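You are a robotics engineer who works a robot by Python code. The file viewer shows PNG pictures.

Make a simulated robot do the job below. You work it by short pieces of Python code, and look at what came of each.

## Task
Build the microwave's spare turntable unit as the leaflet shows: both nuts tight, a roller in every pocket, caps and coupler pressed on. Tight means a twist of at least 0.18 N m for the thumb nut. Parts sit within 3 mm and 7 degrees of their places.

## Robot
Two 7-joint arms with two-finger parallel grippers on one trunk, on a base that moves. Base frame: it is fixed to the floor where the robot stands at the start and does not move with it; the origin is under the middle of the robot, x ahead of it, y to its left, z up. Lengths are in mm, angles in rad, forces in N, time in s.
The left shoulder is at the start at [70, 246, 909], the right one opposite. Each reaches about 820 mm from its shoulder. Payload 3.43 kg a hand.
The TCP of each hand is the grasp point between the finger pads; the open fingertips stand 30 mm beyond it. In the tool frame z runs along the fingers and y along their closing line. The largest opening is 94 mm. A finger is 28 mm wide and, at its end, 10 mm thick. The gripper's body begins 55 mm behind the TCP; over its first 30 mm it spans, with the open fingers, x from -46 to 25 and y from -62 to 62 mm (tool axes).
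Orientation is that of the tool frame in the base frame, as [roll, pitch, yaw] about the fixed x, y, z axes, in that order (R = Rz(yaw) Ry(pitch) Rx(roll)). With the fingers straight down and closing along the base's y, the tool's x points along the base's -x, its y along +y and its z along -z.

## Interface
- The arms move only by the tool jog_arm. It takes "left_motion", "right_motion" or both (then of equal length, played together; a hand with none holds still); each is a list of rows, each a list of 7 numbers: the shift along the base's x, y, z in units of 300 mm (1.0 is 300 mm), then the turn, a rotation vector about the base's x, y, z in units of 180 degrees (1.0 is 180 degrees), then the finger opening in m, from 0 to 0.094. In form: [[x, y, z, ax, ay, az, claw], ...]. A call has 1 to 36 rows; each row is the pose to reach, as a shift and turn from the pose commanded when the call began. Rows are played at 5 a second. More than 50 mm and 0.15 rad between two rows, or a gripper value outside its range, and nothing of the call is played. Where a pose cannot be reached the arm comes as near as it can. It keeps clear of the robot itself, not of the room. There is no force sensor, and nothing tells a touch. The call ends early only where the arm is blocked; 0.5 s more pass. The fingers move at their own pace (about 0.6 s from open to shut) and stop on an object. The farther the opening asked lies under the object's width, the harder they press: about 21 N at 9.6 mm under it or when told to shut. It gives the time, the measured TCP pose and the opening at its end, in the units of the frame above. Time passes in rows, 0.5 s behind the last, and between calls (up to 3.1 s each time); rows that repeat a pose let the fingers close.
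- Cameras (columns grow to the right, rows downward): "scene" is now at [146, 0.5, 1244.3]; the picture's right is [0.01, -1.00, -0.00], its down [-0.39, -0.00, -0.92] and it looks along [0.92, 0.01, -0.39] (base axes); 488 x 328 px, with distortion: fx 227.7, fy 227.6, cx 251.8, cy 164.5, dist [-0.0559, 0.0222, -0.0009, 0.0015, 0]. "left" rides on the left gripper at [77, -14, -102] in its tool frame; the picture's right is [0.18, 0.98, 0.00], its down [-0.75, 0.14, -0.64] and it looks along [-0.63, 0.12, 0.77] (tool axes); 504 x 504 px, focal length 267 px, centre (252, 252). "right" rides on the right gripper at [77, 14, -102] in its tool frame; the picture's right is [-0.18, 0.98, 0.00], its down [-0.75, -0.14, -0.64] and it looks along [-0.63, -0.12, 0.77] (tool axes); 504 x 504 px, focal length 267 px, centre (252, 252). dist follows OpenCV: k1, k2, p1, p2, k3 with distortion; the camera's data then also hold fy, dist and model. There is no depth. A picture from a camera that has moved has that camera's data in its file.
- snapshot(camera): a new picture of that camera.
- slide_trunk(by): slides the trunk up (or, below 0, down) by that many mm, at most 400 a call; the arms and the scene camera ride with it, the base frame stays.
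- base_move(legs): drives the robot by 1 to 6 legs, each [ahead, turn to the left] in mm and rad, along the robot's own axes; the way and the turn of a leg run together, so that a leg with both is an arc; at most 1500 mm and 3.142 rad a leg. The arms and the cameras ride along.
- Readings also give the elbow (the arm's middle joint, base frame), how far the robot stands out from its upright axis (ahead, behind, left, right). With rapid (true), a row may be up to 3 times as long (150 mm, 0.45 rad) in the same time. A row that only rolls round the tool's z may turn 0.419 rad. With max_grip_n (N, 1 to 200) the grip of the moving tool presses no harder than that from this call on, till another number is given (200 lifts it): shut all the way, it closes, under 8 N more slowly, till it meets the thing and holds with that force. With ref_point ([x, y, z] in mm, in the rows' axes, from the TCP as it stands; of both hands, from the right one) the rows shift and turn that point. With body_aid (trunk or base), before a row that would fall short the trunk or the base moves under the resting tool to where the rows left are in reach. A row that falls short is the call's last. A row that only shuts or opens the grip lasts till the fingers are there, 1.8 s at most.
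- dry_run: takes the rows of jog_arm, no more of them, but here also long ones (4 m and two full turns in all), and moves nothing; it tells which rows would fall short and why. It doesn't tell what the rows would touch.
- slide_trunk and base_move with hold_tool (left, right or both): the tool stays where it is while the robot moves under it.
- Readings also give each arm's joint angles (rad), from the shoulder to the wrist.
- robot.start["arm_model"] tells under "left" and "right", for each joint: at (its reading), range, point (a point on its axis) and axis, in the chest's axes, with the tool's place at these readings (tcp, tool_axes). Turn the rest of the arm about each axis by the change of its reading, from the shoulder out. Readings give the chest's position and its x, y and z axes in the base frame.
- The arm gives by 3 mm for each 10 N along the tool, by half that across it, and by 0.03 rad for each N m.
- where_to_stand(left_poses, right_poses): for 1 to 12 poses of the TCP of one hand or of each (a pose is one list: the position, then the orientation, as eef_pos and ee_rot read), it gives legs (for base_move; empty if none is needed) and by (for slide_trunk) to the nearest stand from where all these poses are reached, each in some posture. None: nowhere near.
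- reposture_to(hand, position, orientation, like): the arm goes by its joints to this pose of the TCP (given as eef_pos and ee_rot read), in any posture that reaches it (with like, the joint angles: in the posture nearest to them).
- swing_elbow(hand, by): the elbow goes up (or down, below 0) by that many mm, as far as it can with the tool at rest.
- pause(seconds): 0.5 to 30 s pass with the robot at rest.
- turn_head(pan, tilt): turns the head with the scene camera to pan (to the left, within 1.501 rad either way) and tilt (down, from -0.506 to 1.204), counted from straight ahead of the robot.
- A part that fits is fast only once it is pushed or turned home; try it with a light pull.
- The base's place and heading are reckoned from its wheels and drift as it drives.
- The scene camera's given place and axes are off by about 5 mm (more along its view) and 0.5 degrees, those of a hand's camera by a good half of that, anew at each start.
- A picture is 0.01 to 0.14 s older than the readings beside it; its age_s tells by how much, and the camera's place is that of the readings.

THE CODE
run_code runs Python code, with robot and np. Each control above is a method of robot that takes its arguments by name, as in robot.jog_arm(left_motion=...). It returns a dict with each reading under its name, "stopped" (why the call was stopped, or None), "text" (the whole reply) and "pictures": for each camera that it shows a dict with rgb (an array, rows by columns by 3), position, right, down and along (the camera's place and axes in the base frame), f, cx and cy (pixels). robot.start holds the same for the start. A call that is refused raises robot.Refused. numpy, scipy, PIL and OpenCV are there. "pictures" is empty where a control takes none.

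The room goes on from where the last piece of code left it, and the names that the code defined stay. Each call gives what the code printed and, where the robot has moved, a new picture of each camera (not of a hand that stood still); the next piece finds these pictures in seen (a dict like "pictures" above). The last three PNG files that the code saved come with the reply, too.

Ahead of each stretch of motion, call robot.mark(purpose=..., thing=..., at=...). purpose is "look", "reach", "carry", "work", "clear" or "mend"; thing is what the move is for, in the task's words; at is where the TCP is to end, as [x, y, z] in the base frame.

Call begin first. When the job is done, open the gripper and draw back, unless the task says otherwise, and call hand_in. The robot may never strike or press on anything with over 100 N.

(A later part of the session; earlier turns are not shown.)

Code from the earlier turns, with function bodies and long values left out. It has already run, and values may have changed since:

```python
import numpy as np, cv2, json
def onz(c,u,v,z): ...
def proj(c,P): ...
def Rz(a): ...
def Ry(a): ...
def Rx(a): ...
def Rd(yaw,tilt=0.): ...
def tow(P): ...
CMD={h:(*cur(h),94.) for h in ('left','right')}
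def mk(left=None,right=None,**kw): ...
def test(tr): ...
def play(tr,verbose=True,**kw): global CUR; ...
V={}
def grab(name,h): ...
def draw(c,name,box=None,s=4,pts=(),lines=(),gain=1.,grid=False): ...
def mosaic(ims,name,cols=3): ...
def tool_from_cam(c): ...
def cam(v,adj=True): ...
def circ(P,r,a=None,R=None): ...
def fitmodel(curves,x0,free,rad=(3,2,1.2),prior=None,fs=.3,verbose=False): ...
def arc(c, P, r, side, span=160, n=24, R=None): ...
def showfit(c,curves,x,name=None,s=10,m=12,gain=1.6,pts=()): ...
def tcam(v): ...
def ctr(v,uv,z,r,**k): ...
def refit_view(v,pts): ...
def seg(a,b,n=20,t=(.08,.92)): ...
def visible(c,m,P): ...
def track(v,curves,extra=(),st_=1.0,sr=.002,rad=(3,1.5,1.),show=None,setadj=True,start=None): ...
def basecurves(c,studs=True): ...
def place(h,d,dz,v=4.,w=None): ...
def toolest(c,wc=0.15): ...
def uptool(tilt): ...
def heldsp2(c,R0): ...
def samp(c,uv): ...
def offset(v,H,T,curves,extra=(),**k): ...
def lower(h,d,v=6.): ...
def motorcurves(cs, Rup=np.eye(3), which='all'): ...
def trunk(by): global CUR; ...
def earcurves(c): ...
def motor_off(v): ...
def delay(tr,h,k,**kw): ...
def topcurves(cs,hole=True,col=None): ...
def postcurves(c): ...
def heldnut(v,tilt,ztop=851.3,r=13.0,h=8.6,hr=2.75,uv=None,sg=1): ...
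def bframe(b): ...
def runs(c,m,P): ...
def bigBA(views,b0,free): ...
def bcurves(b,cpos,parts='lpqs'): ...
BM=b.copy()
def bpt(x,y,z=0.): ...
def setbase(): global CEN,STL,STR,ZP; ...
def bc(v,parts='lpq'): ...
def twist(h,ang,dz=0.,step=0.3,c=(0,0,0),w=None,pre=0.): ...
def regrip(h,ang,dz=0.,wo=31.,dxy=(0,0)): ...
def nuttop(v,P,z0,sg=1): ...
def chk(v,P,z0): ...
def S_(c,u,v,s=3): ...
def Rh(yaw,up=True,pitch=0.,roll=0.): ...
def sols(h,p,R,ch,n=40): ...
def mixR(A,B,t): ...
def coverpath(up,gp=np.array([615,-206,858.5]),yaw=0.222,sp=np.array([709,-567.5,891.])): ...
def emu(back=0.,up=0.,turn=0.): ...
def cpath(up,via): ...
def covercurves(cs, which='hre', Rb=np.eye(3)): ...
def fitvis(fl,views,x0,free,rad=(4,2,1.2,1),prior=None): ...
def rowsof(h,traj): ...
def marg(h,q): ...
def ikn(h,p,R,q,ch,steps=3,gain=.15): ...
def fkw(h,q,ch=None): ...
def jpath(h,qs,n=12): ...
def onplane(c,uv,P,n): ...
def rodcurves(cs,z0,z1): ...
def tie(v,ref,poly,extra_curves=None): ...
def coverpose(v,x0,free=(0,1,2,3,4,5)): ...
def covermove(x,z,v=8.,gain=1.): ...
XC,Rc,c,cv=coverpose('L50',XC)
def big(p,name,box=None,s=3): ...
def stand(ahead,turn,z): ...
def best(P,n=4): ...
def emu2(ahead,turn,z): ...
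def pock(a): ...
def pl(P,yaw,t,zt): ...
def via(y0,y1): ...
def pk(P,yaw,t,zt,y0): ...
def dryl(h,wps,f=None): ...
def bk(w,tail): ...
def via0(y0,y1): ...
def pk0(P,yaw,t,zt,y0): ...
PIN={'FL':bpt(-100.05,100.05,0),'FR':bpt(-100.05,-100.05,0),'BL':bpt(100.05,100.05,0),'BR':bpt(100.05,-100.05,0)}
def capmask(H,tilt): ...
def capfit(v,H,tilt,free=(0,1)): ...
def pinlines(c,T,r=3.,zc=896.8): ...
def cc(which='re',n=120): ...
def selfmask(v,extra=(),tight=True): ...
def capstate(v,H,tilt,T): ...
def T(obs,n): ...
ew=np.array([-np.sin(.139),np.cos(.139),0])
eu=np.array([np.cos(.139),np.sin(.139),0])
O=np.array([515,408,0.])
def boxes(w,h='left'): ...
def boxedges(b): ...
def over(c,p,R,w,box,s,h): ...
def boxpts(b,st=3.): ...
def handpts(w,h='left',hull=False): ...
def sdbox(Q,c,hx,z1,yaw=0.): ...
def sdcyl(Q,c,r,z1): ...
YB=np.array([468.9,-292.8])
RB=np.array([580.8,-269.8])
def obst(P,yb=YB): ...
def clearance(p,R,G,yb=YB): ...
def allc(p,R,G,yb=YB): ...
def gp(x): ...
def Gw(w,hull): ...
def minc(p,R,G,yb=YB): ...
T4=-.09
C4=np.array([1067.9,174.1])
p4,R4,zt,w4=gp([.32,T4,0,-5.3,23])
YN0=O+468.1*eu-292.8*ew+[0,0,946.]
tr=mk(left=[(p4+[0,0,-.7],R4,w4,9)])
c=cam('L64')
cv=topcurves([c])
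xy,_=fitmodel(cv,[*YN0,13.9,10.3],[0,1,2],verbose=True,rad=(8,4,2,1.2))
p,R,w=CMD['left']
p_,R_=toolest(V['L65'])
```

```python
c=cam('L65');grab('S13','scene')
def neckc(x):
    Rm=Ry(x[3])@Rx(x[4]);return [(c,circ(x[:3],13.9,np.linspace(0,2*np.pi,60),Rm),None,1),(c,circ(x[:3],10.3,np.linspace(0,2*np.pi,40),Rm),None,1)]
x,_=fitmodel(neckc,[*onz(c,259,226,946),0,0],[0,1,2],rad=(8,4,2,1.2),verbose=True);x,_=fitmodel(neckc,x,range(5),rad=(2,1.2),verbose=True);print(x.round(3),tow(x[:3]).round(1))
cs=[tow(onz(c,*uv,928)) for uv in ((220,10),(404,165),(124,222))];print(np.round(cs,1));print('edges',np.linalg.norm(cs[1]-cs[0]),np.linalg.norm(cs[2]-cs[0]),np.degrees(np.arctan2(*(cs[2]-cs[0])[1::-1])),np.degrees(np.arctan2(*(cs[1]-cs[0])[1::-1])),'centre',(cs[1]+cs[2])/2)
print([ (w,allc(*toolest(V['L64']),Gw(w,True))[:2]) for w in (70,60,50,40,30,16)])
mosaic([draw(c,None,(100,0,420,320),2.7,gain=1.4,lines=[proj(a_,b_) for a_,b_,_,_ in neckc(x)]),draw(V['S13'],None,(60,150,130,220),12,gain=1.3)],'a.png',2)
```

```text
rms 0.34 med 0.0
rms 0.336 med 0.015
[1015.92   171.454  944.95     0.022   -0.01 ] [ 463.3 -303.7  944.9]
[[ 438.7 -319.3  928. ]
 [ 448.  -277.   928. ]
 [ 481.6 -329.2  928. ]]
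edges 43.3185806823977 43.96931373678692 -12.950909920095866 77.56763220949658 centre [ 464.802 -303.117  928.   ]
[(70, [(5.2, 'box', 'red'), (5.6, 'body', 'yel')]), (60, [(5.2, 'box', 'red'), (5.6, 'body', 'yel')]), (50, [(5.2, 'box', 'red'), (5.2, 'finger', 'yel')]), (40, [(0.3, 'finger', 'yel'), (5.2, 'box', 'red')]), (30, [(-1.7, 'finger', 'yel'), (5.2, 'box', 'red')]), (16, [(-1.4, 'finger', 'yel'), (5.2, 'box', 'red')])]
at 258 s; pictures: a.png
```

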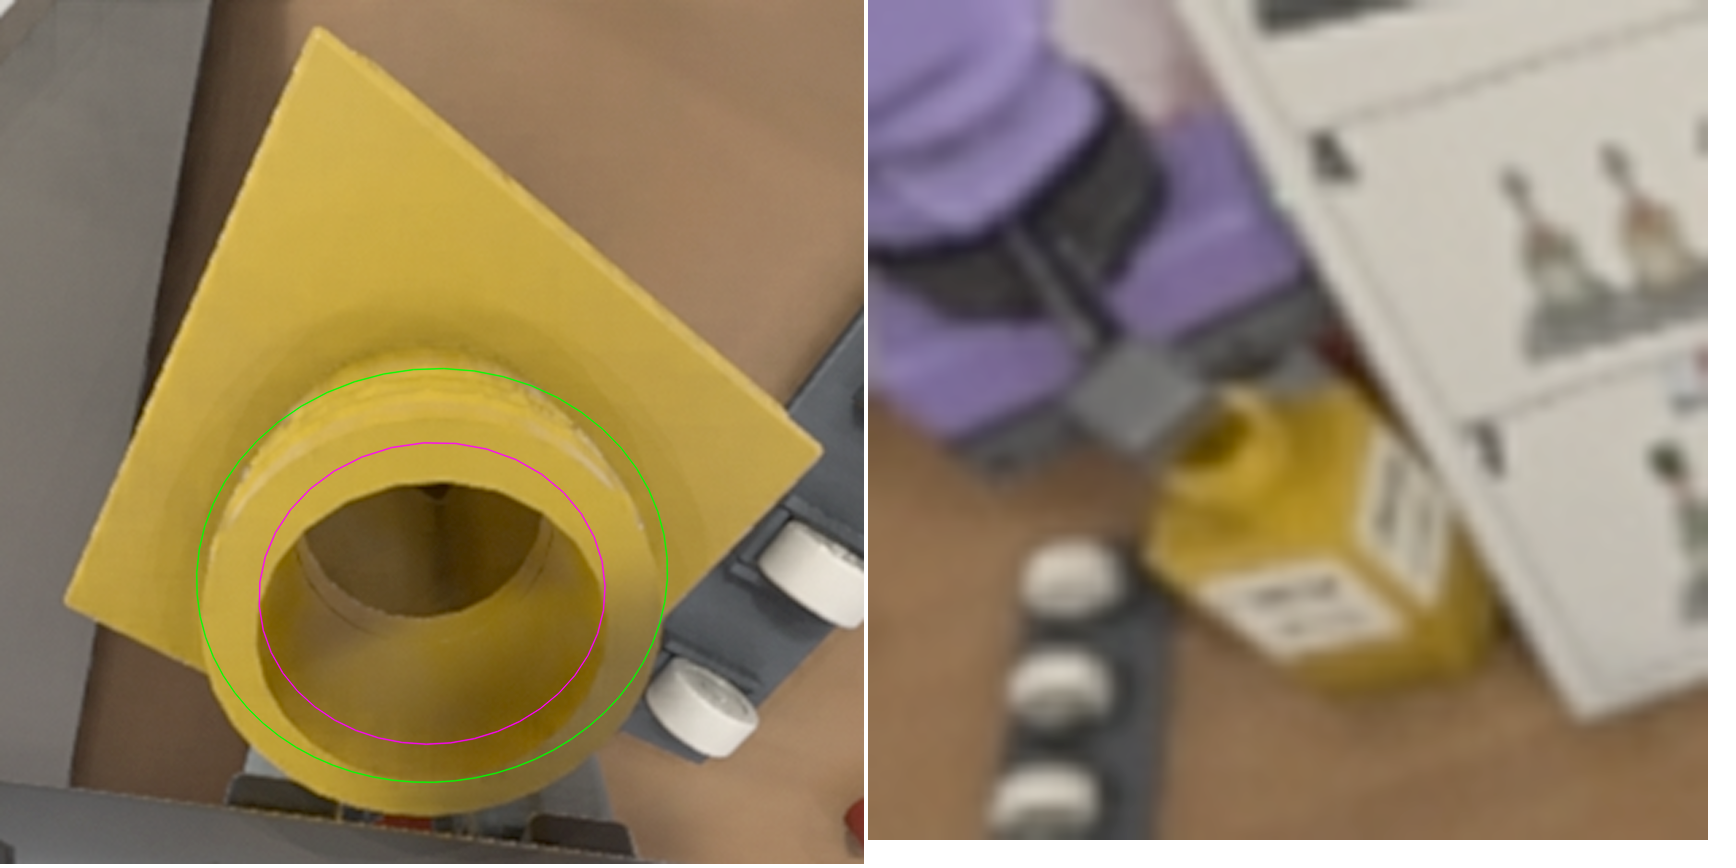

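```python
YB[:]=[464.8,-303.1];YY=np.radians(-12.7)
def obst(P,yb=YB):
    Q=np.c_[(P-O)@eu,(P-O)@ew,P[:,2]];o={}
    o['yel']=np.minimum(sdbox(Q,yb,22.5,928.5,YY),sdcyl(Q,yb,15,946.5));o['red']=np.minimum(sdbox(Q,RB,23,928.5,.04),sdcyl(Q,RB,15,946.5))
    t=np.array([.5,.866]);n=np.array([.866,-.5]);r=Q[:,[0,2]]-[409.8,843.8];d=np.c_[np.abs(r@n-2)-3,np.abs(r@t-152)-155,Q[:,1]+345.5];o['leaf']=np.linalg.norm(np.maximum(d,0),axis=1)+np.minimum(d.max(1),0)
    o['wall']=626-Q[:,0]
    return o
pa,Ra=toolest(V['L65']);p,R,w=CMD['left']
print(allc(pa,Ra,Gw(16,True)))
wl=[(p+2.5*eu+[0,0,2],R,0,3),(p+4*eu+[0,0,10],R,0,8),(p+9*eu+2*ew+[0,0,30],R,0,18),(p+10*eu+14*ew+[0,0,80],R,0,30),(p+0*eu+20*ew+[0,0,125],R,0,35)]
tr=mk(left=wl,blend=.3);print(test(tr))
for p_,R_,_ in tr['left']: print((p_-p).round(1),allc(p_+pa-p,R_,Gw(16,True))[:3])
```

```text
[(4.3, 'finger', 'yel'), (5.3, 'box', 'red'), (5.4, 'body', 'yel'), (6.1, 'hull', 'red'), (8.4, 'wrist', 'leaf'), (12.1, 'body', 'leaf')]
(9, 'every row is in reach')
[0.7 0.1 0.6] [(4.8, 'box', 'red'), (4.9, 'finger', 'yel'), (5.6, 'hull', 'red')]
[2.  0.3 2.3] [(3.7, 'box', 'red'), (4.3, 'hull', 'red'), (5.2, 'finger', 'yel')]
[3.7 0.6 8.3] [(2.6, 'box', 'red'), (2.6, 'hull', 'red'), (5.9, 'finger', 'yel')]
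[ 6.4  2.  20.6] [(8.4, 'finger', 'yel'), (10.2, 'hull', 'red'), (10.8, 'box', 'red')]
[ 8.3  5.9 40.8] [(12.2, 'finger', 'yel'), (15.4, 'body', 'leaf'), (16.7, 'wrist', 'leaf')]
[ 8.  11.9 66.5] [(11.6, 'finger', 'yel'), (20.9, 'body', 'leaf'), (23.4, 'finger', 'red')]
[ 4.3 16.6 94.7] [(17.5, 'finger', 'yel'), (27.6, 'body', 'leaf'), (30.2, 'finger', 'red')]
[ -0.4  18.8 114.9] [(27.0, 'finger', 'yel'), (33.0, 'body', 'leaf'), (38.4, 'hull', 'leaf')]
[ -2.8  19.8 125. ] [(33.4, 'finger', 'yel'), (35.7, 'body', 'leaf'), (39.5, 'hull', 'leaf')]
at 258 s; pictures: scene
```

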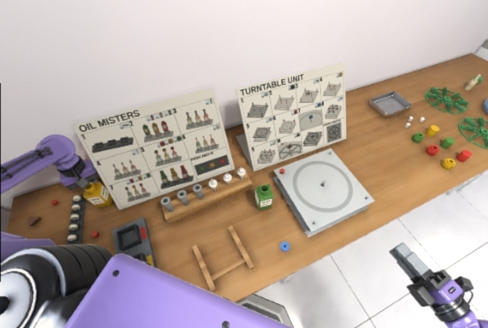

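```python
wl=[(p+1.2*eu+[0,0,8],R,0,7),(p+7*eu+1*ew+[0,0,30],R,0,16),(p+11*eu+10*ew+[0,0,80],R,0,30),(p+0*eu+20*ew+[0,0,125],R,0,35)]
tr=mk(left=wl,blend=.3);print(test(tr),[allc(p_+pa-p,R_,Gw(16,True))[0] for p_,R_,_ in tr['left']])
robot.mark(purpose='carry',thing='red cap',at=[726.,-464.,934.])
play(tr,max_grip_n=200);grab('L66','left');c=cam('L66')
mosaic([draw(c,None,(130,0,350,260),3.4,gain=1.5),draw(c,None,(225,165,295,245),11,gain=1.6,grid=True)],'a.png',2)
```

```text
(8, 'every row is in reach') [(4.7, 'finger', 'yel'), (5.0, 'box', 'red'), (6.5, 'finger', 'yel'), (10.1, 'finger', 'yel'), (12.2, 'finger', 'yel'), (16.9, 'finger', 'yel'), (26.8, 'finger', 'yel'), (33.4, 'finger', 'yel')]
left pos [1057.7  214.9 1003.1] err [ 2.3 -0.   1.6] rot err [ 0.002  0.004 -0.001] w 15.0 q [1.934, 1.955, 1.178, 1.484, -1.028, -1.932, 1.15] elbow [742.1, 261.2, 1216.6] chest z 1257.0 t 260.3
at 260 s; pictures: scene, left, a.png
```

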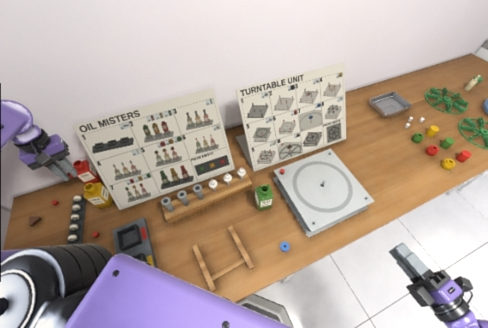

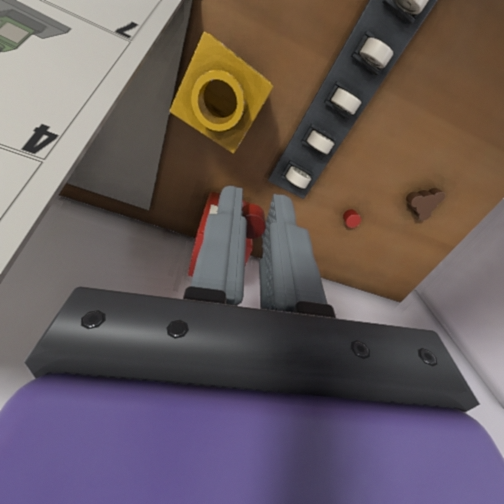

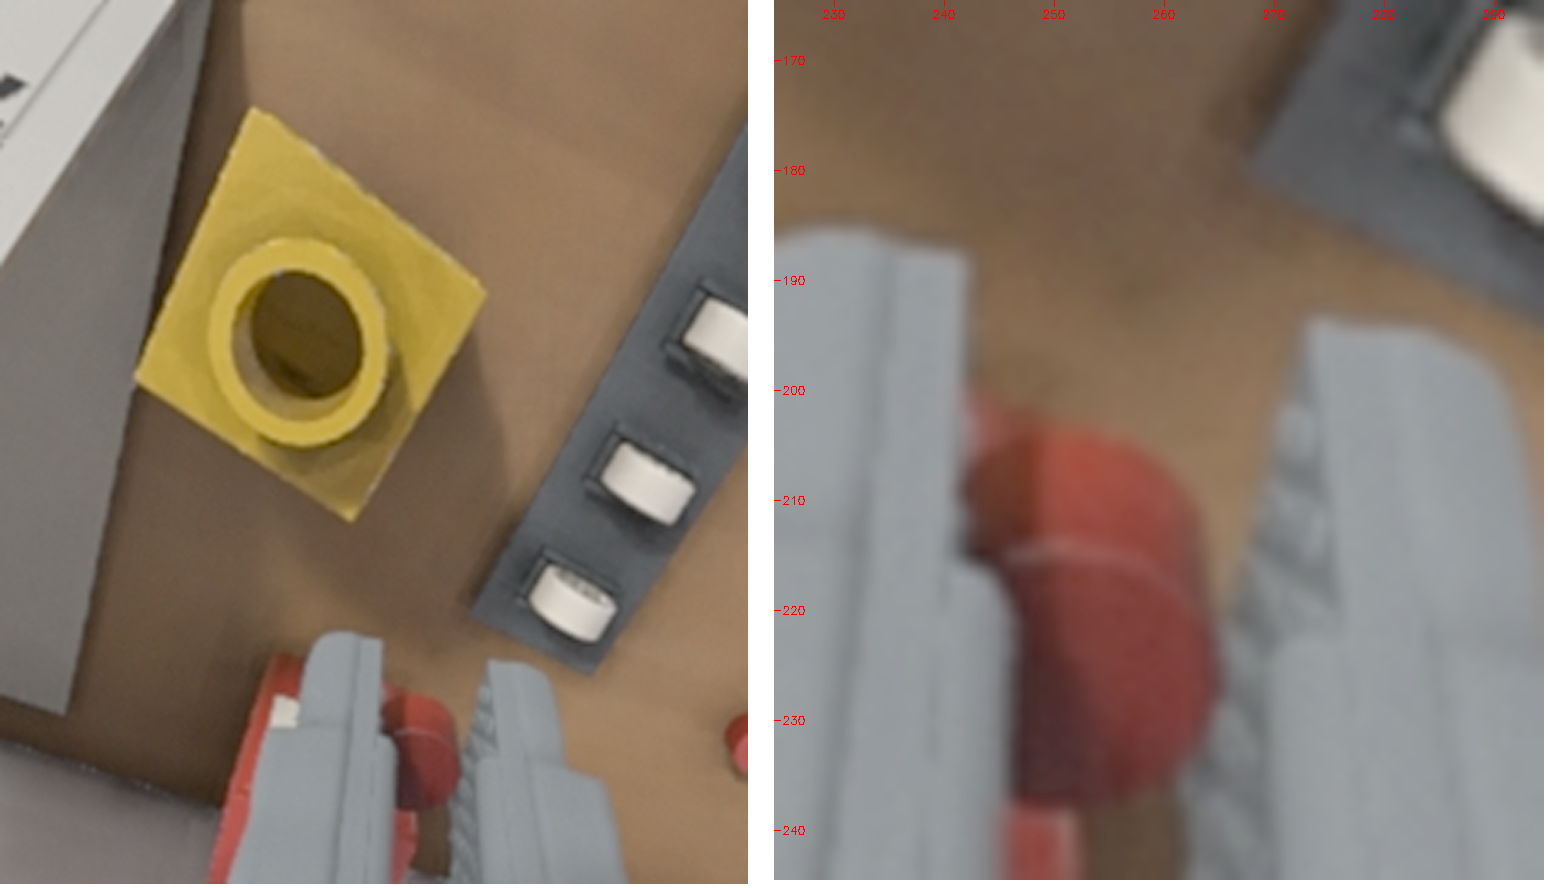

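```python
cs=[tow(onz(c,*uv,928)) for uv in ((204.3,31),(273,86),(233.3,153),(169.3,110.7))];print(np.round(cs,1),np.mean(cs,0),np.degrees(np.arctan2(*(cs[3]-cs[0]+cs[2]-cs[1])[1::-1])))
def capfit(v,H,tilt,free=(0,1),sg=1):
    tc=tcam(v);U=uptool(tilt)
    def f(x):
        P=H+U@np.array([x[0],x[1],x[2]]);Um=Ry(x[3])@U
        return [(tc,arc(tc,P,7.9,180+sg*22,80,14,Um),None,1),(tc,arc(tc,P-12.8*Um[:,2],7.9,-sg*20,90,16,Um),None,1),(tc,arc(tc,P,7.9,-sg*10,90,14,Um),None,.5)]
    x,_=fitmodel(f,[0,0,0,0],free,rad=(3,2,1.2,1));return x,f
H4=Ra.T@(np.array([*(pa+Ra@[-5.3,0,30])[:2],853.3])-pa);print(H4)
for sg in (1,-1):
    x,f=capfit('L66',H4,T4,sg=sg);print(sg,x,capfit('L66',H4,T4,(0,1,3),sg)[0])
    if sg==1: i1=showfit(f(x)[0][0],f,x,None,14)
mosaic([i1,showfit(f(x)[0][0],f,x,None,14)],'a.png',2)
```

```text
[[ 439.2 -319.7  928. ]
 [ 448.9 -276.3  928. ]
 [ 492.4 -285.7  928. ]
 [ 482.6 -329.5  928. ]] [ 465.757 -302.788  928.   ] -12.474978894902629
[-4.689  0.018 23.424]
1 [ 0.03 -0.15  0.    0.  ] [ 0.688 -0.391  0.     0.08 ]
-1 [-0.03 -0.11  0.    0.  ] [ 0.692 -0.17   0.     0.082]
at 260 s; pictures: a.png
```

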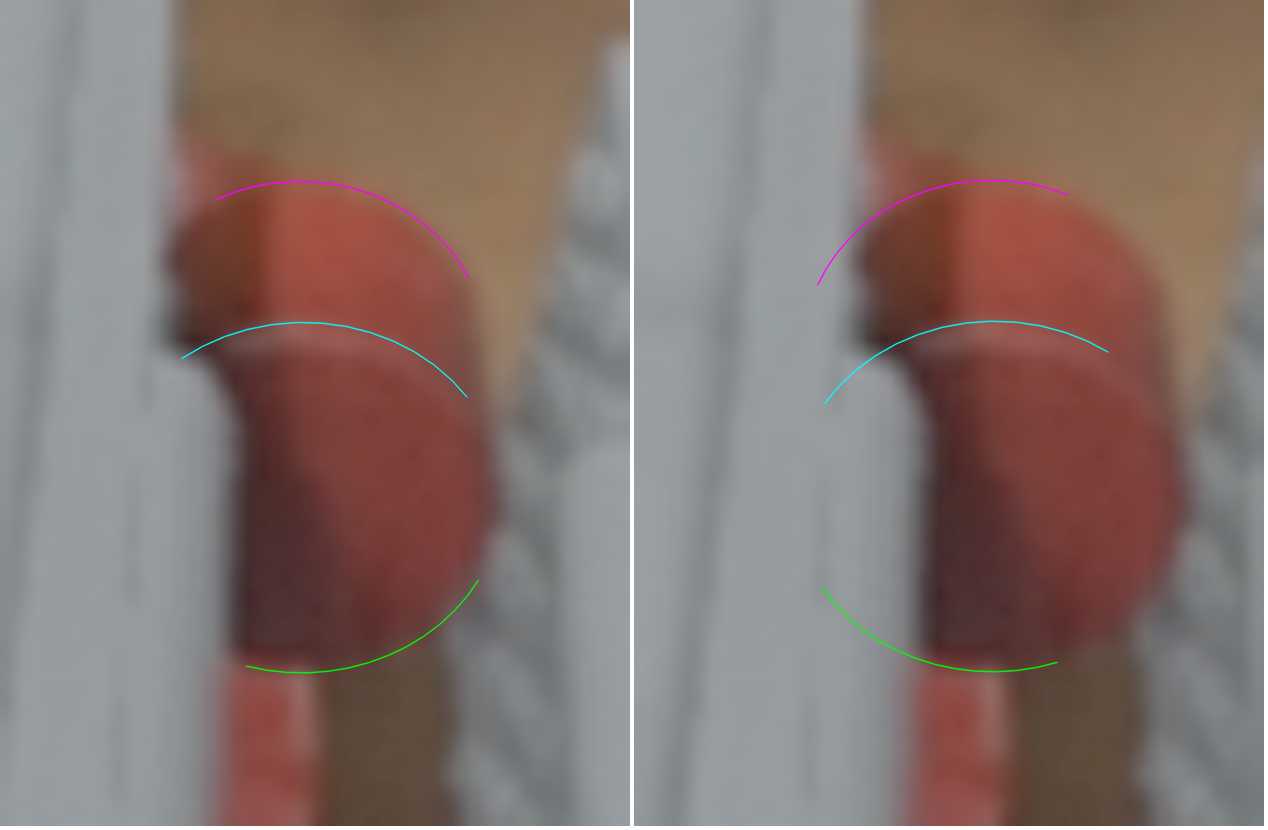

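```python
H4=np.array([-4.69,-.1,23.42]);RF=Rd(-1.2,T4);ph=PIN['FL']+[0,0,13+9]-RF@H4
wl=[((1005,190,1048),Rd(.2,-.05),0,35),((965,0,1060),Rd(-.25,0),0),((870,-260,1040),Rd(-.85,-.04),0),(ph+[18,28,45],RF,0),(ph,RF,0,20)]
tr=mk(left=wl);print(test(tr),[allc(p_,R_,Gw(16,True))[0] for p_,R_,_ in tr['left'][:6]])
robot.mark(purpose='carry',thing='red cap',at=[float(x) for x in ph-[0,0,17.6]])
play(tr);grab('L67','left')
def pincheck(v,H,t,k):
    d=offset(v,H,PIN[k]+[0,0,13],cc(),[capmask(H,t)],show='b.png');c=cam(v);x,f=capfit(v,H,t);print('cap in hand',x.round(2))
    mosaic([draw(c,None,(228,165,288,245),11,gain=1.2),draw(c,None,(228,165,288,245),11,gain=1.2,lines=pinlines(c,PIN[k])+[proj(a,b) for a,b,_,_ in f(x)])],'a.png',2);return d
d=pincheck('L67',H4,T4,'FL')
```

```text
(23, 'every row is in reach') [(34.6, 'body', 'leaf'), (35.7, 'body', 'leaf'), (45.7, 'finger', 'leaf'), (47.9, 'finger', 'leaf'), (59.4, 'finger', 'leaf'), (71.8, 'finger', 'leaf')]
left pos [ 723.6 -463.7  952.4] err [-1.2 -1.8  1.3] rot err [-0.002  0.001  0.001] w 15.0 q [1.497, 0.094, 1.311, 1.51, -1.075, -1.62, 1.347] elbow [859.1, -184.1, 1230.9] chest z 1262.4 t 265.3
rms 0.313 med 0.104
L67 track [  2.85  -1.42  -5.49   0.85 -14.98   9.98] 214 adj-cmd [ 1.8  -3.23 -4.55] to go [-2.16  3.23 -4.47]
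cap in hand [ 0.   -0.12  0.    0.  ]
at 265 s; pictures: scene, left, b.png, a.png
```

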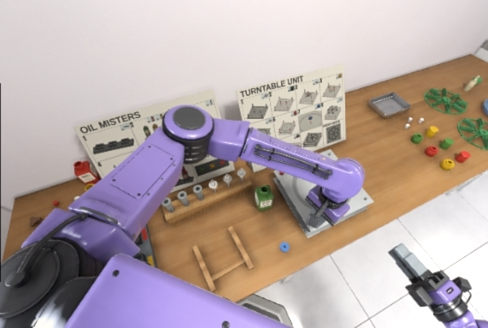

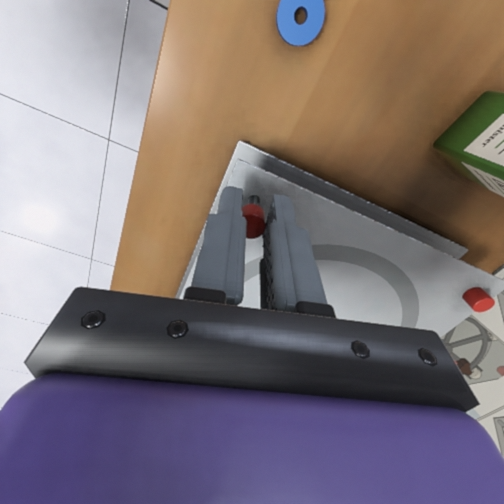

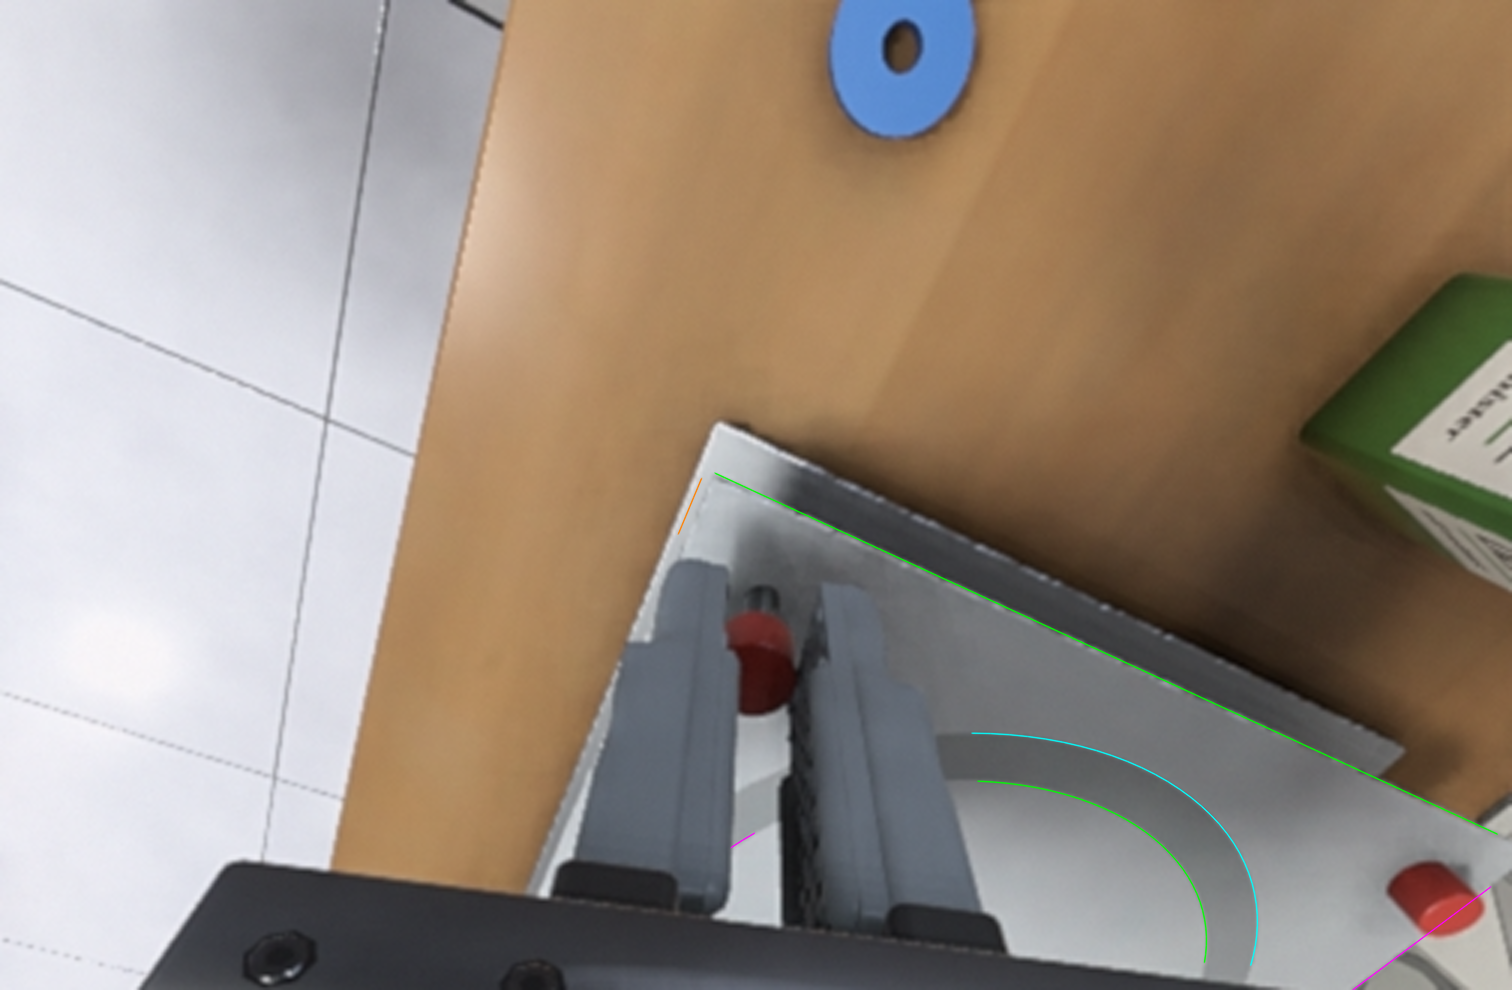

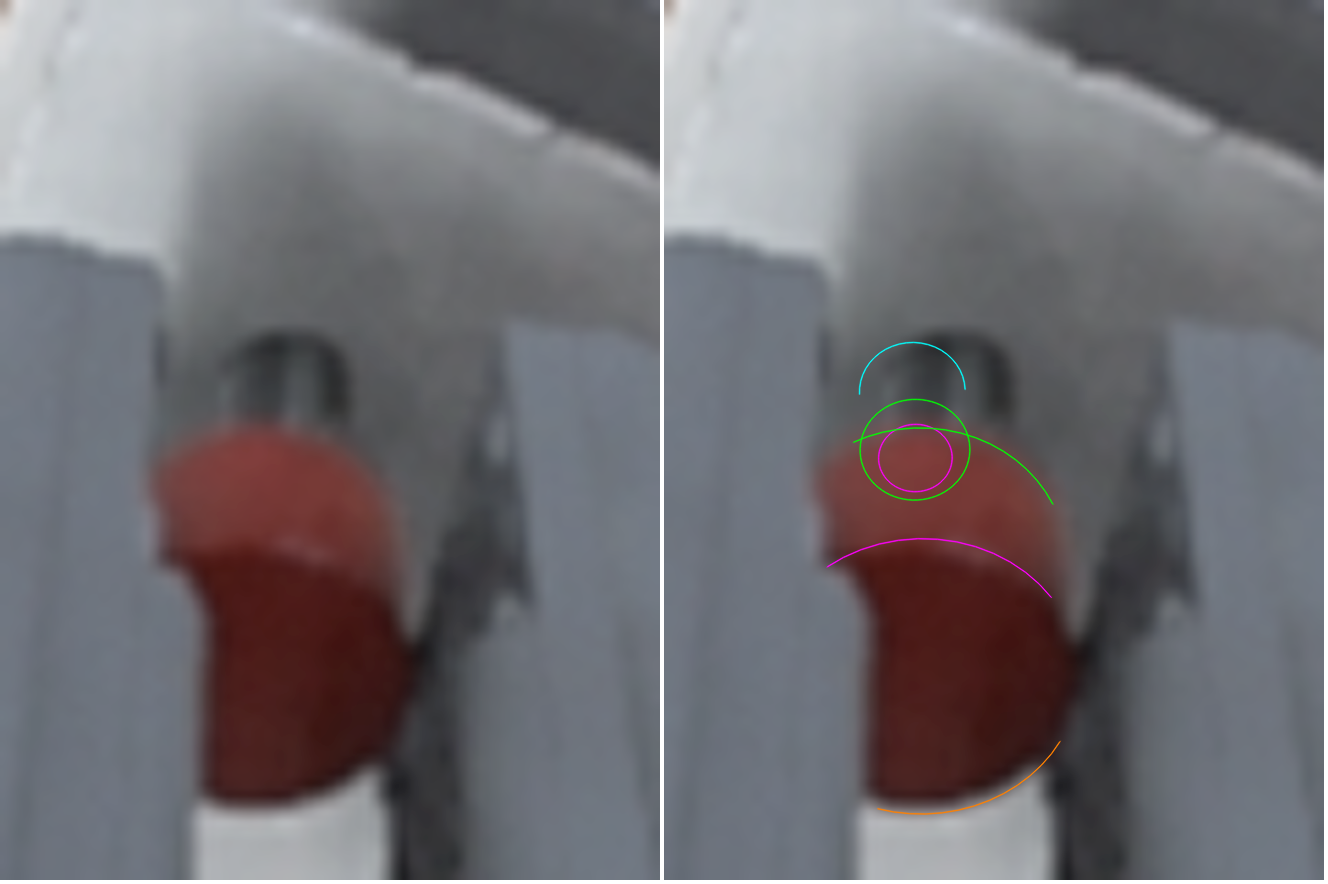

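```python
print(BM)
del V['L67']['adj'];c=cam('L67')
L=[proj(c,P) for P,_,_ in cc()]+[proj(c,P) for P,_,_ in bc('L67','p')]
L=[u_[(np.abs(u_-252)<400).all(1)] for u_ in L];L=[u_ for u_ in L if len(u_)>1]
draw(c,'a.png',(160,120,504,330),5,lines=L+pinlines(c,PIN['FL'])+[proj(c,circ(PIN['BL']+[0,0,4.4],8))])
```

```text
[ 837.987 -550.35   847.924    0.132   50.179   79.066  101.186  119.578  100.046    8.048   44.988    6.022   42.       0.       0.   ]
at 265 s; pictures: a.png
```

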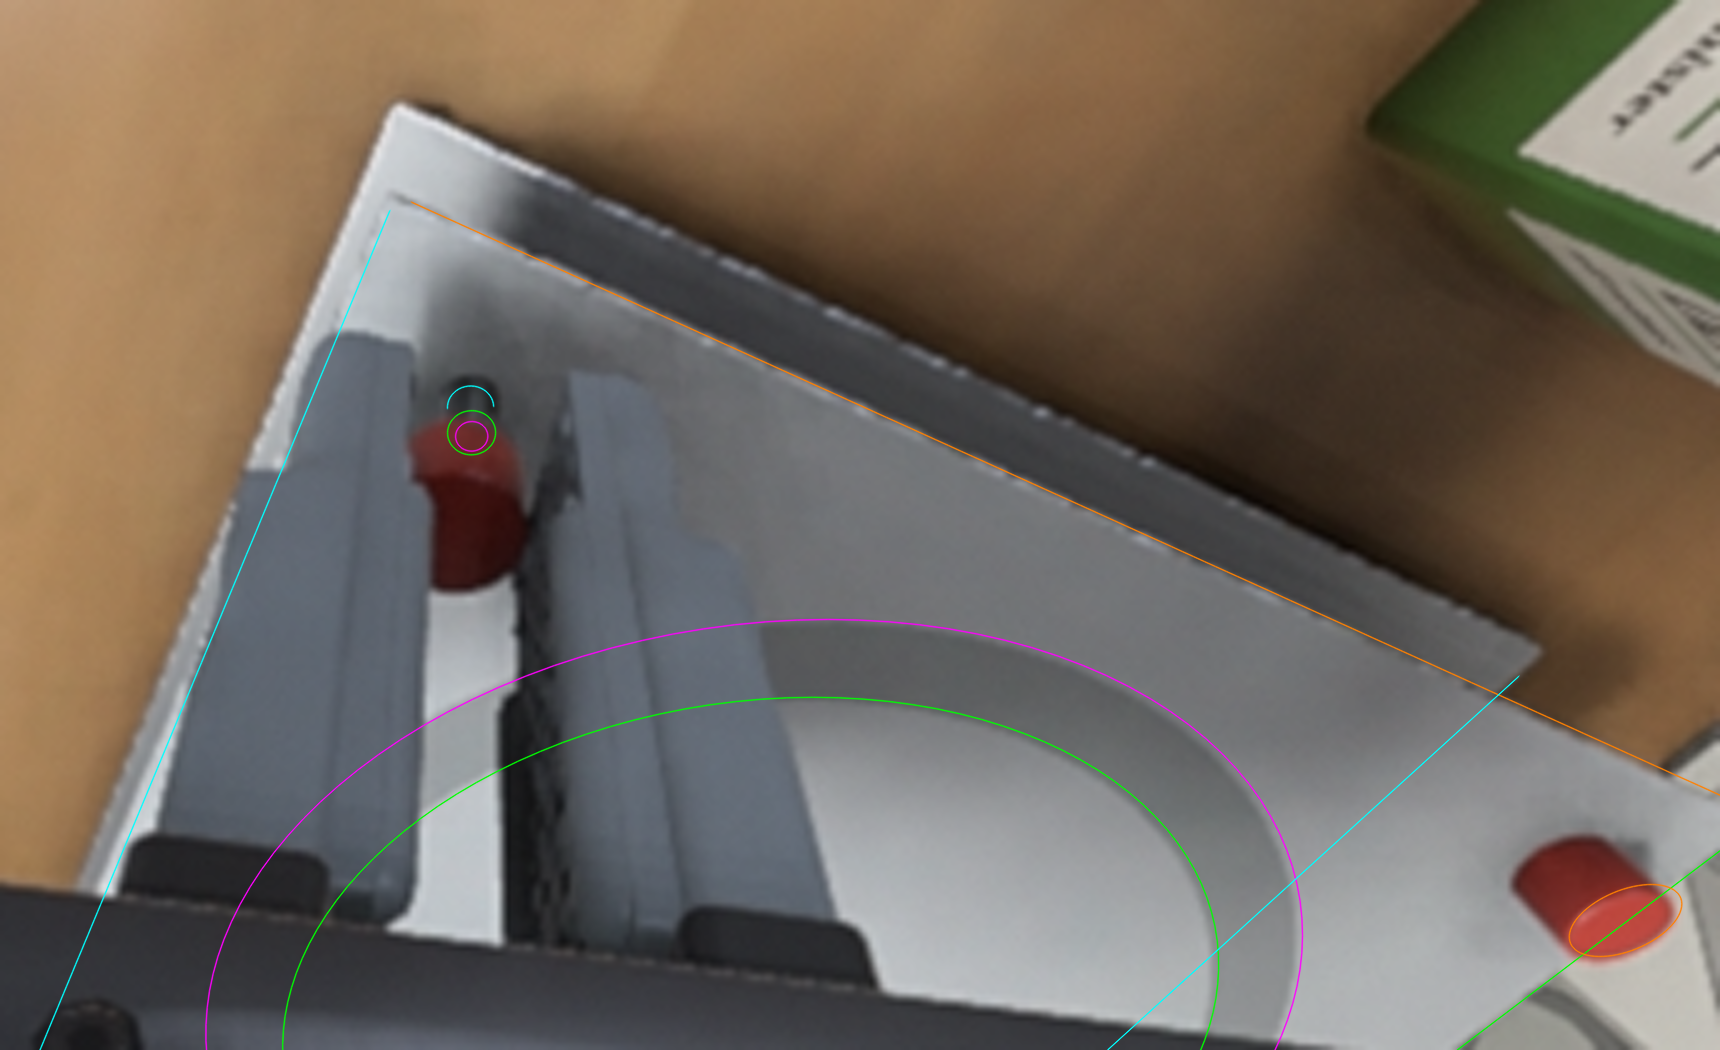

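```python
WS=np.array([698.9,-367.5,847.3])
def hole(k):
    sx,sy={'FL':(-1,1),'FR':(-1,-1),'BL':(1,1),'BR':(1,-1)}[k];x=XC;return x[:3]+Rz(x[3])@Ry(x[4])@Rx(x[5])@[sx*100,sy*100,0]
def capcv(v,k,wt=1.): c=cam(v,False);P=PIN[k]+[0,0,4.4];return [(arc(c,P,7.9,180,170,14),None,wt),(arc(c,P-[0,0,12.9],7.9,0,160,14),None,wt)]
def off2(v,H,T,curves,extra=(),rad=(2.5,1.5,1),show=None,sr=.003):
    p,R,x,n=track(v,curves,extra,st_=2,sr=sr,rad=rad,show=show)
    d=np.array(T,float)-(p+R@H);print(v,'track',x.round(2),n,'adj-cmd',(p-V[v]['cmd'][0]).round(2),'to go',d.round(2));return d
wcv=[(circ(WS,14),None,.5),(circ(WS,4.1,np.linspace(0,6.28,16)),None,.5)]
v='L67';m=[capmask(H4,T4)];print(V[v]['p'],tool_from_cam(V[v])[0])
hc=[(arc(cam(v,False),hole('FL'),3.8,0,120,10),None,1.)]
for cvs in (cc('r')+capcv(v,'BL'),cc('r')+capcv(v,'BL')+wcv,cc('r')+capcv(v,'BL')+wcv+hc):
    d=off2(v,H4,PIN['FL']+[0,0,13],cvs,m,show='b.png')
c=cam(v);x,f=capfit(v,H4,T4);k='FL'
mosaic([draw(c,None,(238,185,272,225),22,gain=1.4),draw(c,None,(238,185,272,225),22,gain=1.4,lines=pinlines(c,PIN[k])+[proj(c,circ(hole(k),3.8))])],'a.png',2)
```

```text
[ 723.6 -463.7  952.4] [ 724.738 -463.665  950.286]
rms 0.14 med 0.074
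L67 track [ 1.32  0.34 -1.01 -0.27  0.19  3.6 ] 93 adj-cmd [ 0.27 -1.47 -0.08] to go [-0.26  1.5  -8.92]
rms 0.142 med 0.057
L67 track [ 0.9   0.17 -0.82 -0.61 -0.16  5.55] 156 adj-cmd [-0.15 -1.64  0.12] to go [ 0.16  1.68 -9.12]
rms 0.183 med 0.063
L67 track [ 1.01  0.01 -0.77  0.61  0.53  6.08] 166 adj-cmd [-0.04 -1.8   0.17] to go [ 0.06  1.81 -9.17]
at 265 s; pictures: b.png, a.png
```

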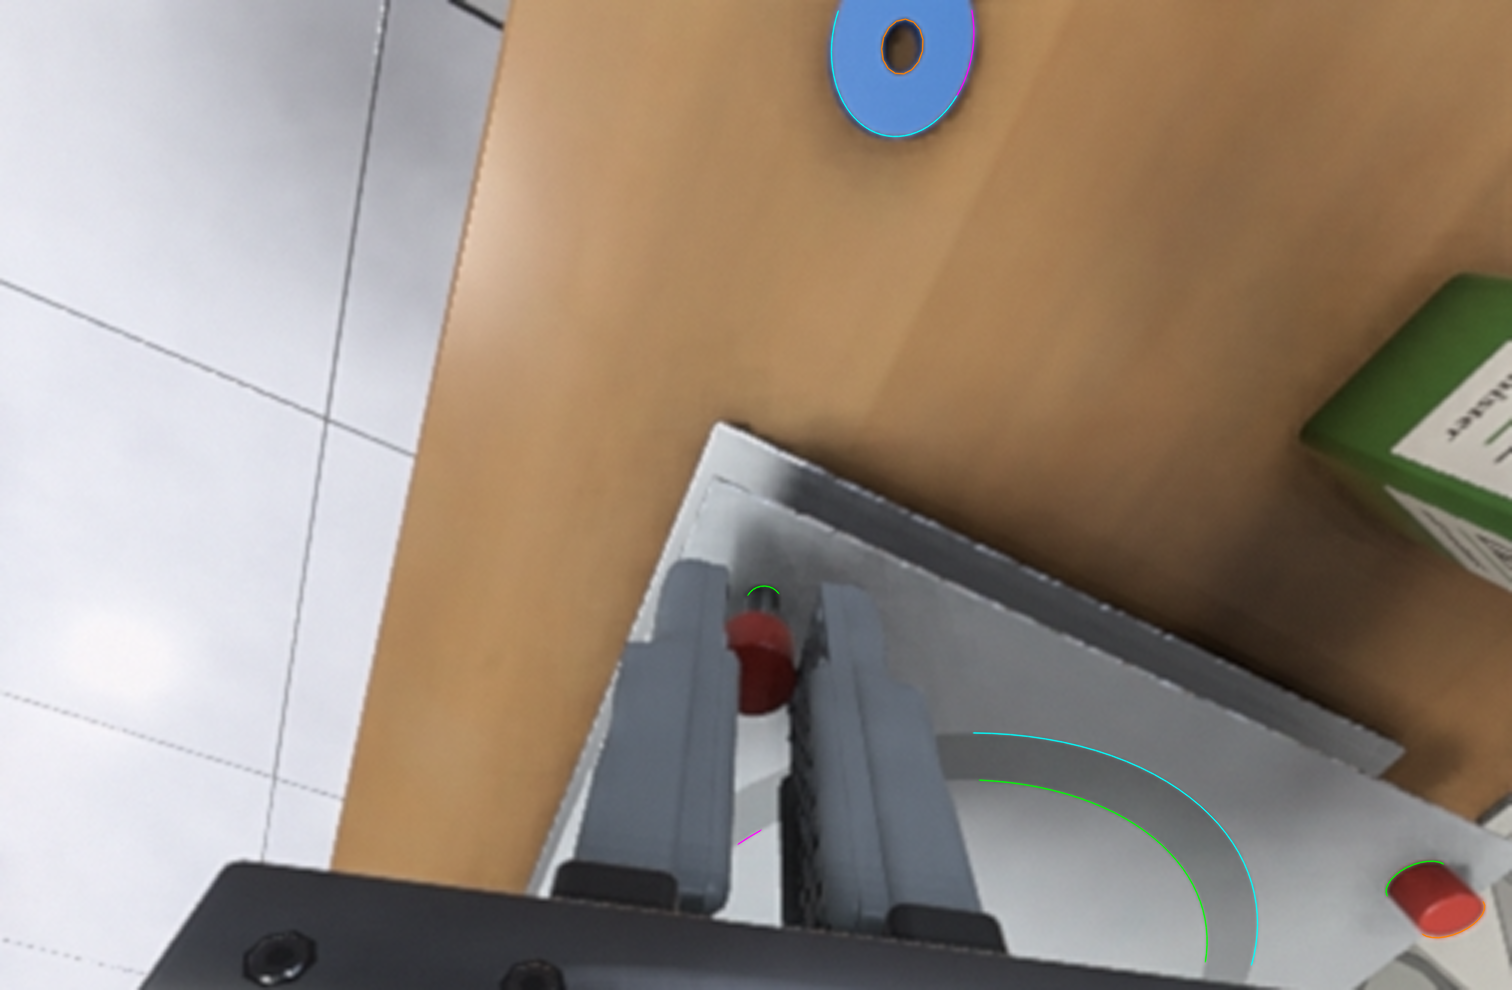

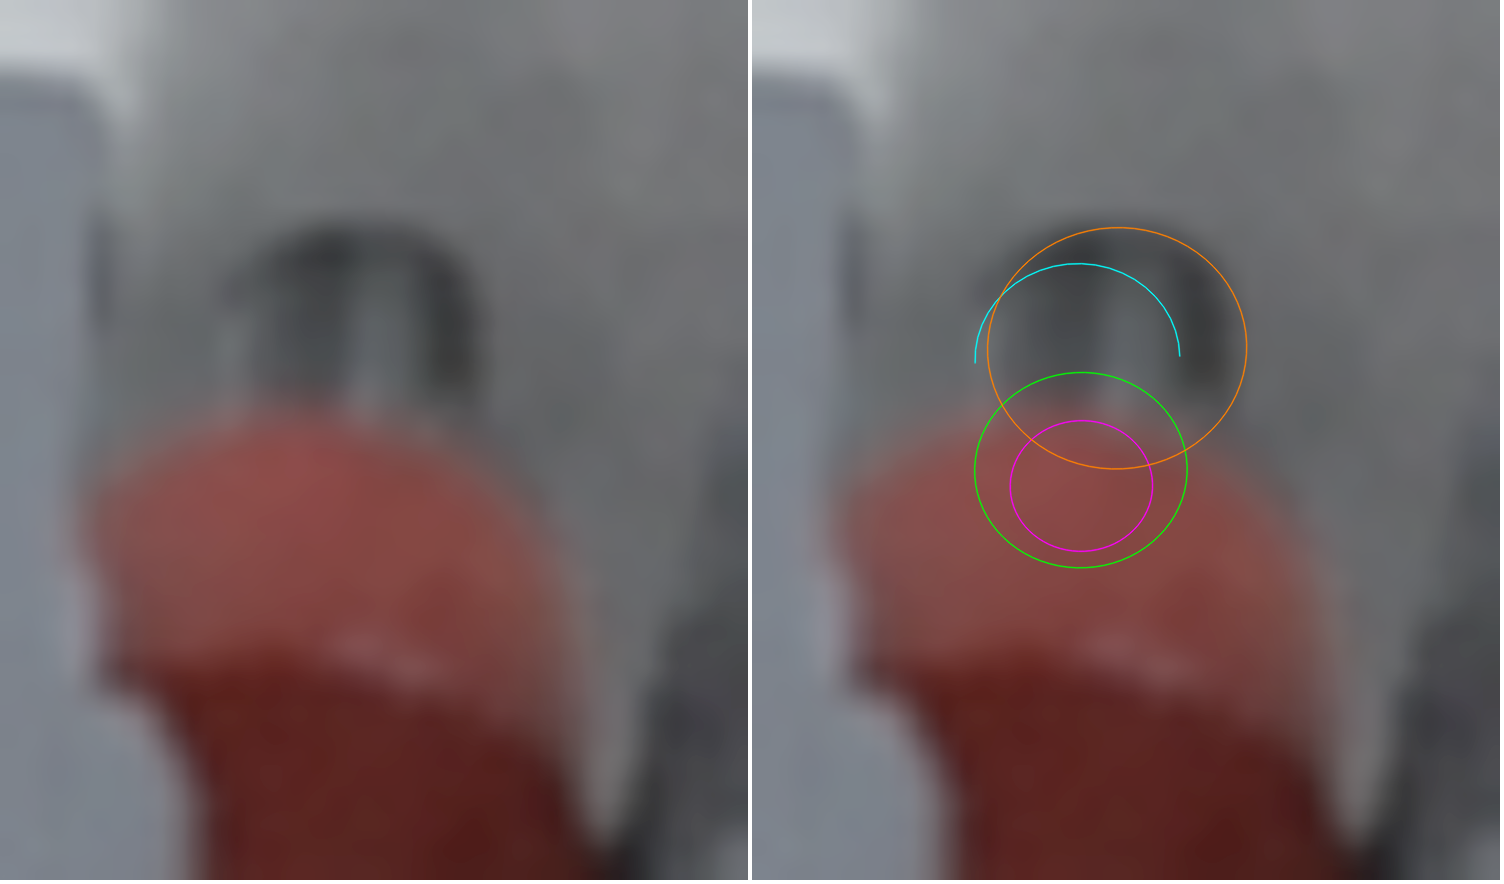

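```python
play(lower('left',np.array([d[0]*.3,d[1]*.3,d[2]+2.4])));grab('L68','left');v='L68'
d=off2(v,H4,PIN['FL']+[0,0,13],cc('r')+capcv(v,'BL')+wcv,m,show='b.png')
```

```text
left pos [ 725.9 -461.1  947.1] err [1.1 0.2 2.7] rot err [-0.003 -0.002  0.   ] w 15.0 q [1.491, 0.096, 1.302, 1.508, -1.087, -1.607, 1.342] elbow [861.8, -182.5, 1226.4] chest z 1262.4 t 266.7
rms 0.143 med 0.059
L68 track [-0.87 -0.67 -0.98 -0.53  0.38  5.7 ] 151 adj-cmd [ 0.07 -0.77  1.42] to go [-0.1   0.28 -3.65]
at 267 s; pictures: scene, left, b.png
```

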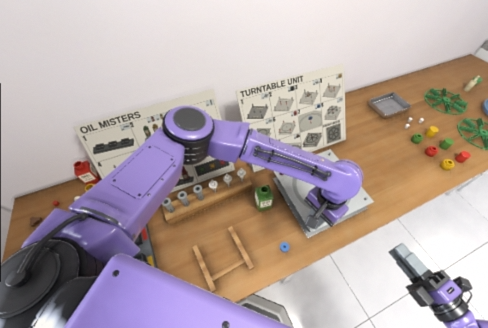

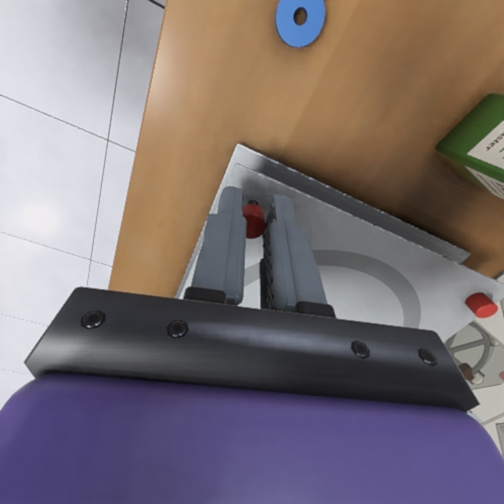

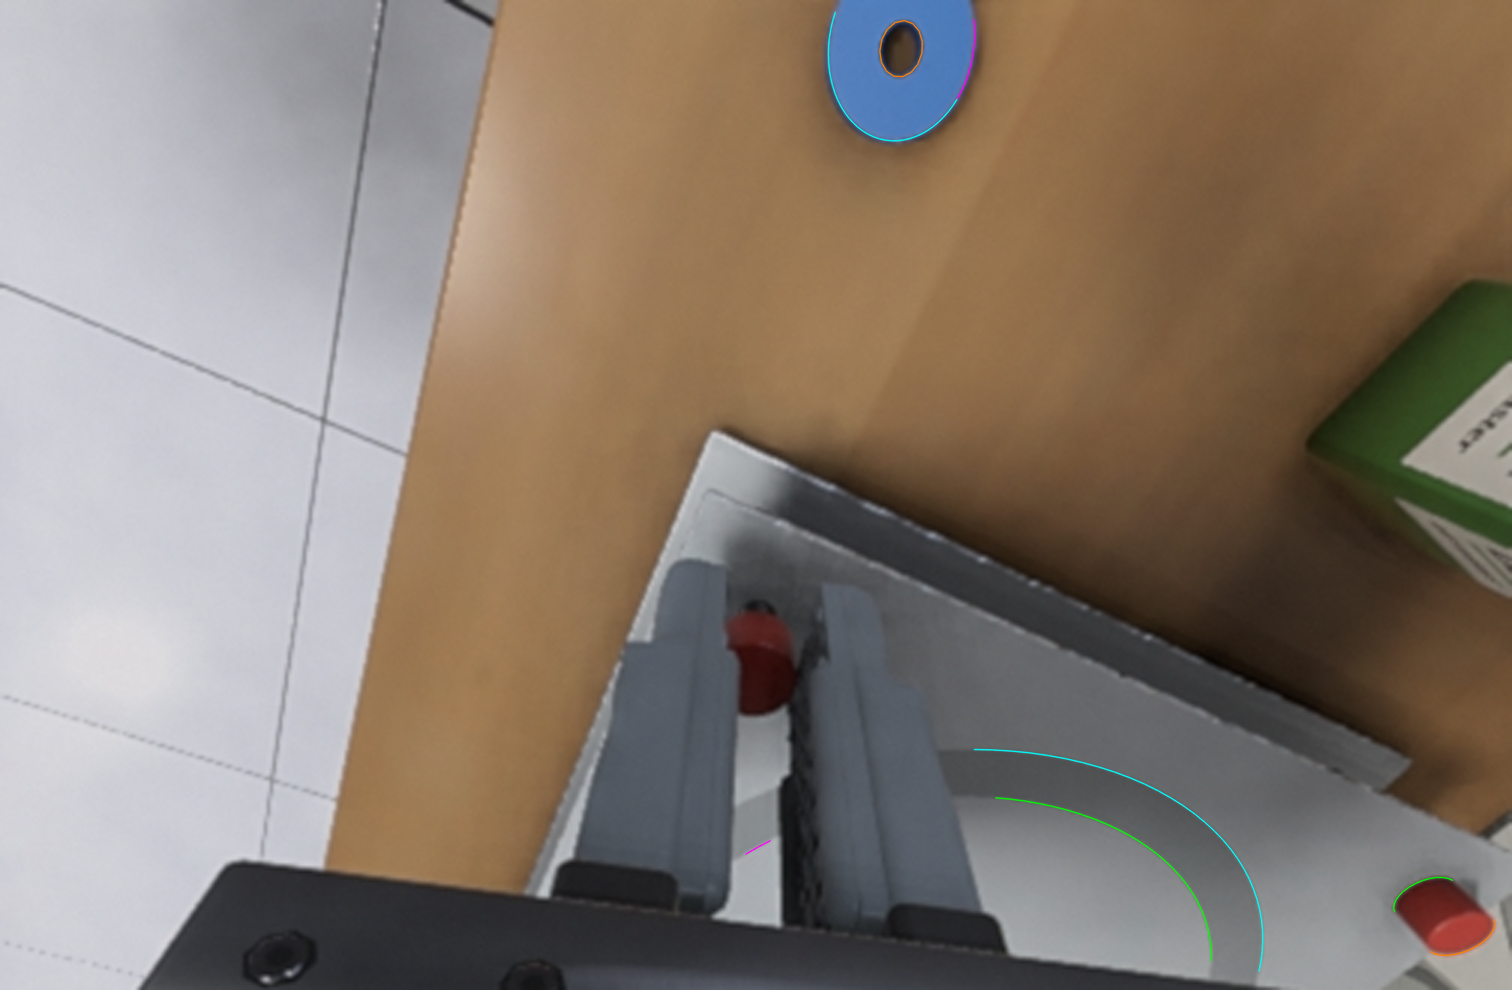

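```python
def capstate(v,H,tilt,T,cvs):
    d=off2(v,H,T+[0,0,13-8.6],cvs,[capmask(H,tilt)])
    x,f=capfit(v,H,tilt,(1,2));print('slip up',x[2].round(2),'cap bottom above cover',(-d[2]+x[2]).round(2))
    c=cam(v);mosaic([draw(c,None,(225,165,295,245),9,gain=1.3),draw(c,None,(225,165,295,245),9,gain=1.3,lines=[proj(a,b) for a,b,_,_ in f(x)])],'a.png',2)
    return -d[2]+x[2],(V[v]['adj'][0]-V[v]['cmd'][0])[2]
p,R,w=CMD['left'];dd=np.array([d[0],d[1],0])*.6
robot.mark(purpose='work',thing='red cap',at=[float(x) for x in p+dd+[0,0,-11]])
play(mk(left=[(p+dd+[0,0,-3],R,0,3.),(p+dd+[0,0,-13],R,0,3.4)],blend=0,ease=False));grab('L69','left');v='L69'
g,st_=capstate(v,H4,T4,PIN['FL'],cc('r')+capcv(v,'BL')+wcv)
if g<2.5:
    p,R,w=CMD['left'];e=7.2-st_+max(g,0);play({'left':[(p+[0,0,-e/2],R,0),(p+[0,0,-e],R,0)]});grab('L70','left');v='L70'
    g,st_=capstate(v,H4,T4,PIN['FL'],cc('r')+capcv(v,'BL')+wcv)
```

```text
left pos [ 725.1 -461.8  935. ] err [ 0.3 -0.6  3.6] rot err [-0.005  0.002  0.001] w 15.0 q [1.473, 0.091, 1.285, 1.496, -1.114, -1.58, 1.33] elbow [860.8, -186.2, 1224.8] chest z 1262.5 t 267.8
L69 track [-0.76  0.59 -1.17 -0.22 -0.27  5.21] 132 adj-cmd [-0.42  0.    2.42] to go [ 0.47 -0.59 -0.26]
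slip up 0.06 cap bottom above cover 0.32
left pos [ 723.7 -461.5  933.6] err [-1.1 -0.3  7.3] rot err [-0.008 -0.002  0.004] w 15.4 q [1.473, 0.089, 1.281, 1.494, -1.119, -1.573, 1.328] elbow [860.8, -186.2, 1224.8] chest z 1261.3 t 268.6
L70 track [ 0.73  0.18 -0.81 -0.99 -0.56  3.65] 136 adj-cmd [-0.37 -0.04  6.41] to go [ 0.35 -0.49  0.84]
slip up 1.09 cap bottom above cover 0.25
at 269 s; pictures: scene, left, a.png
```

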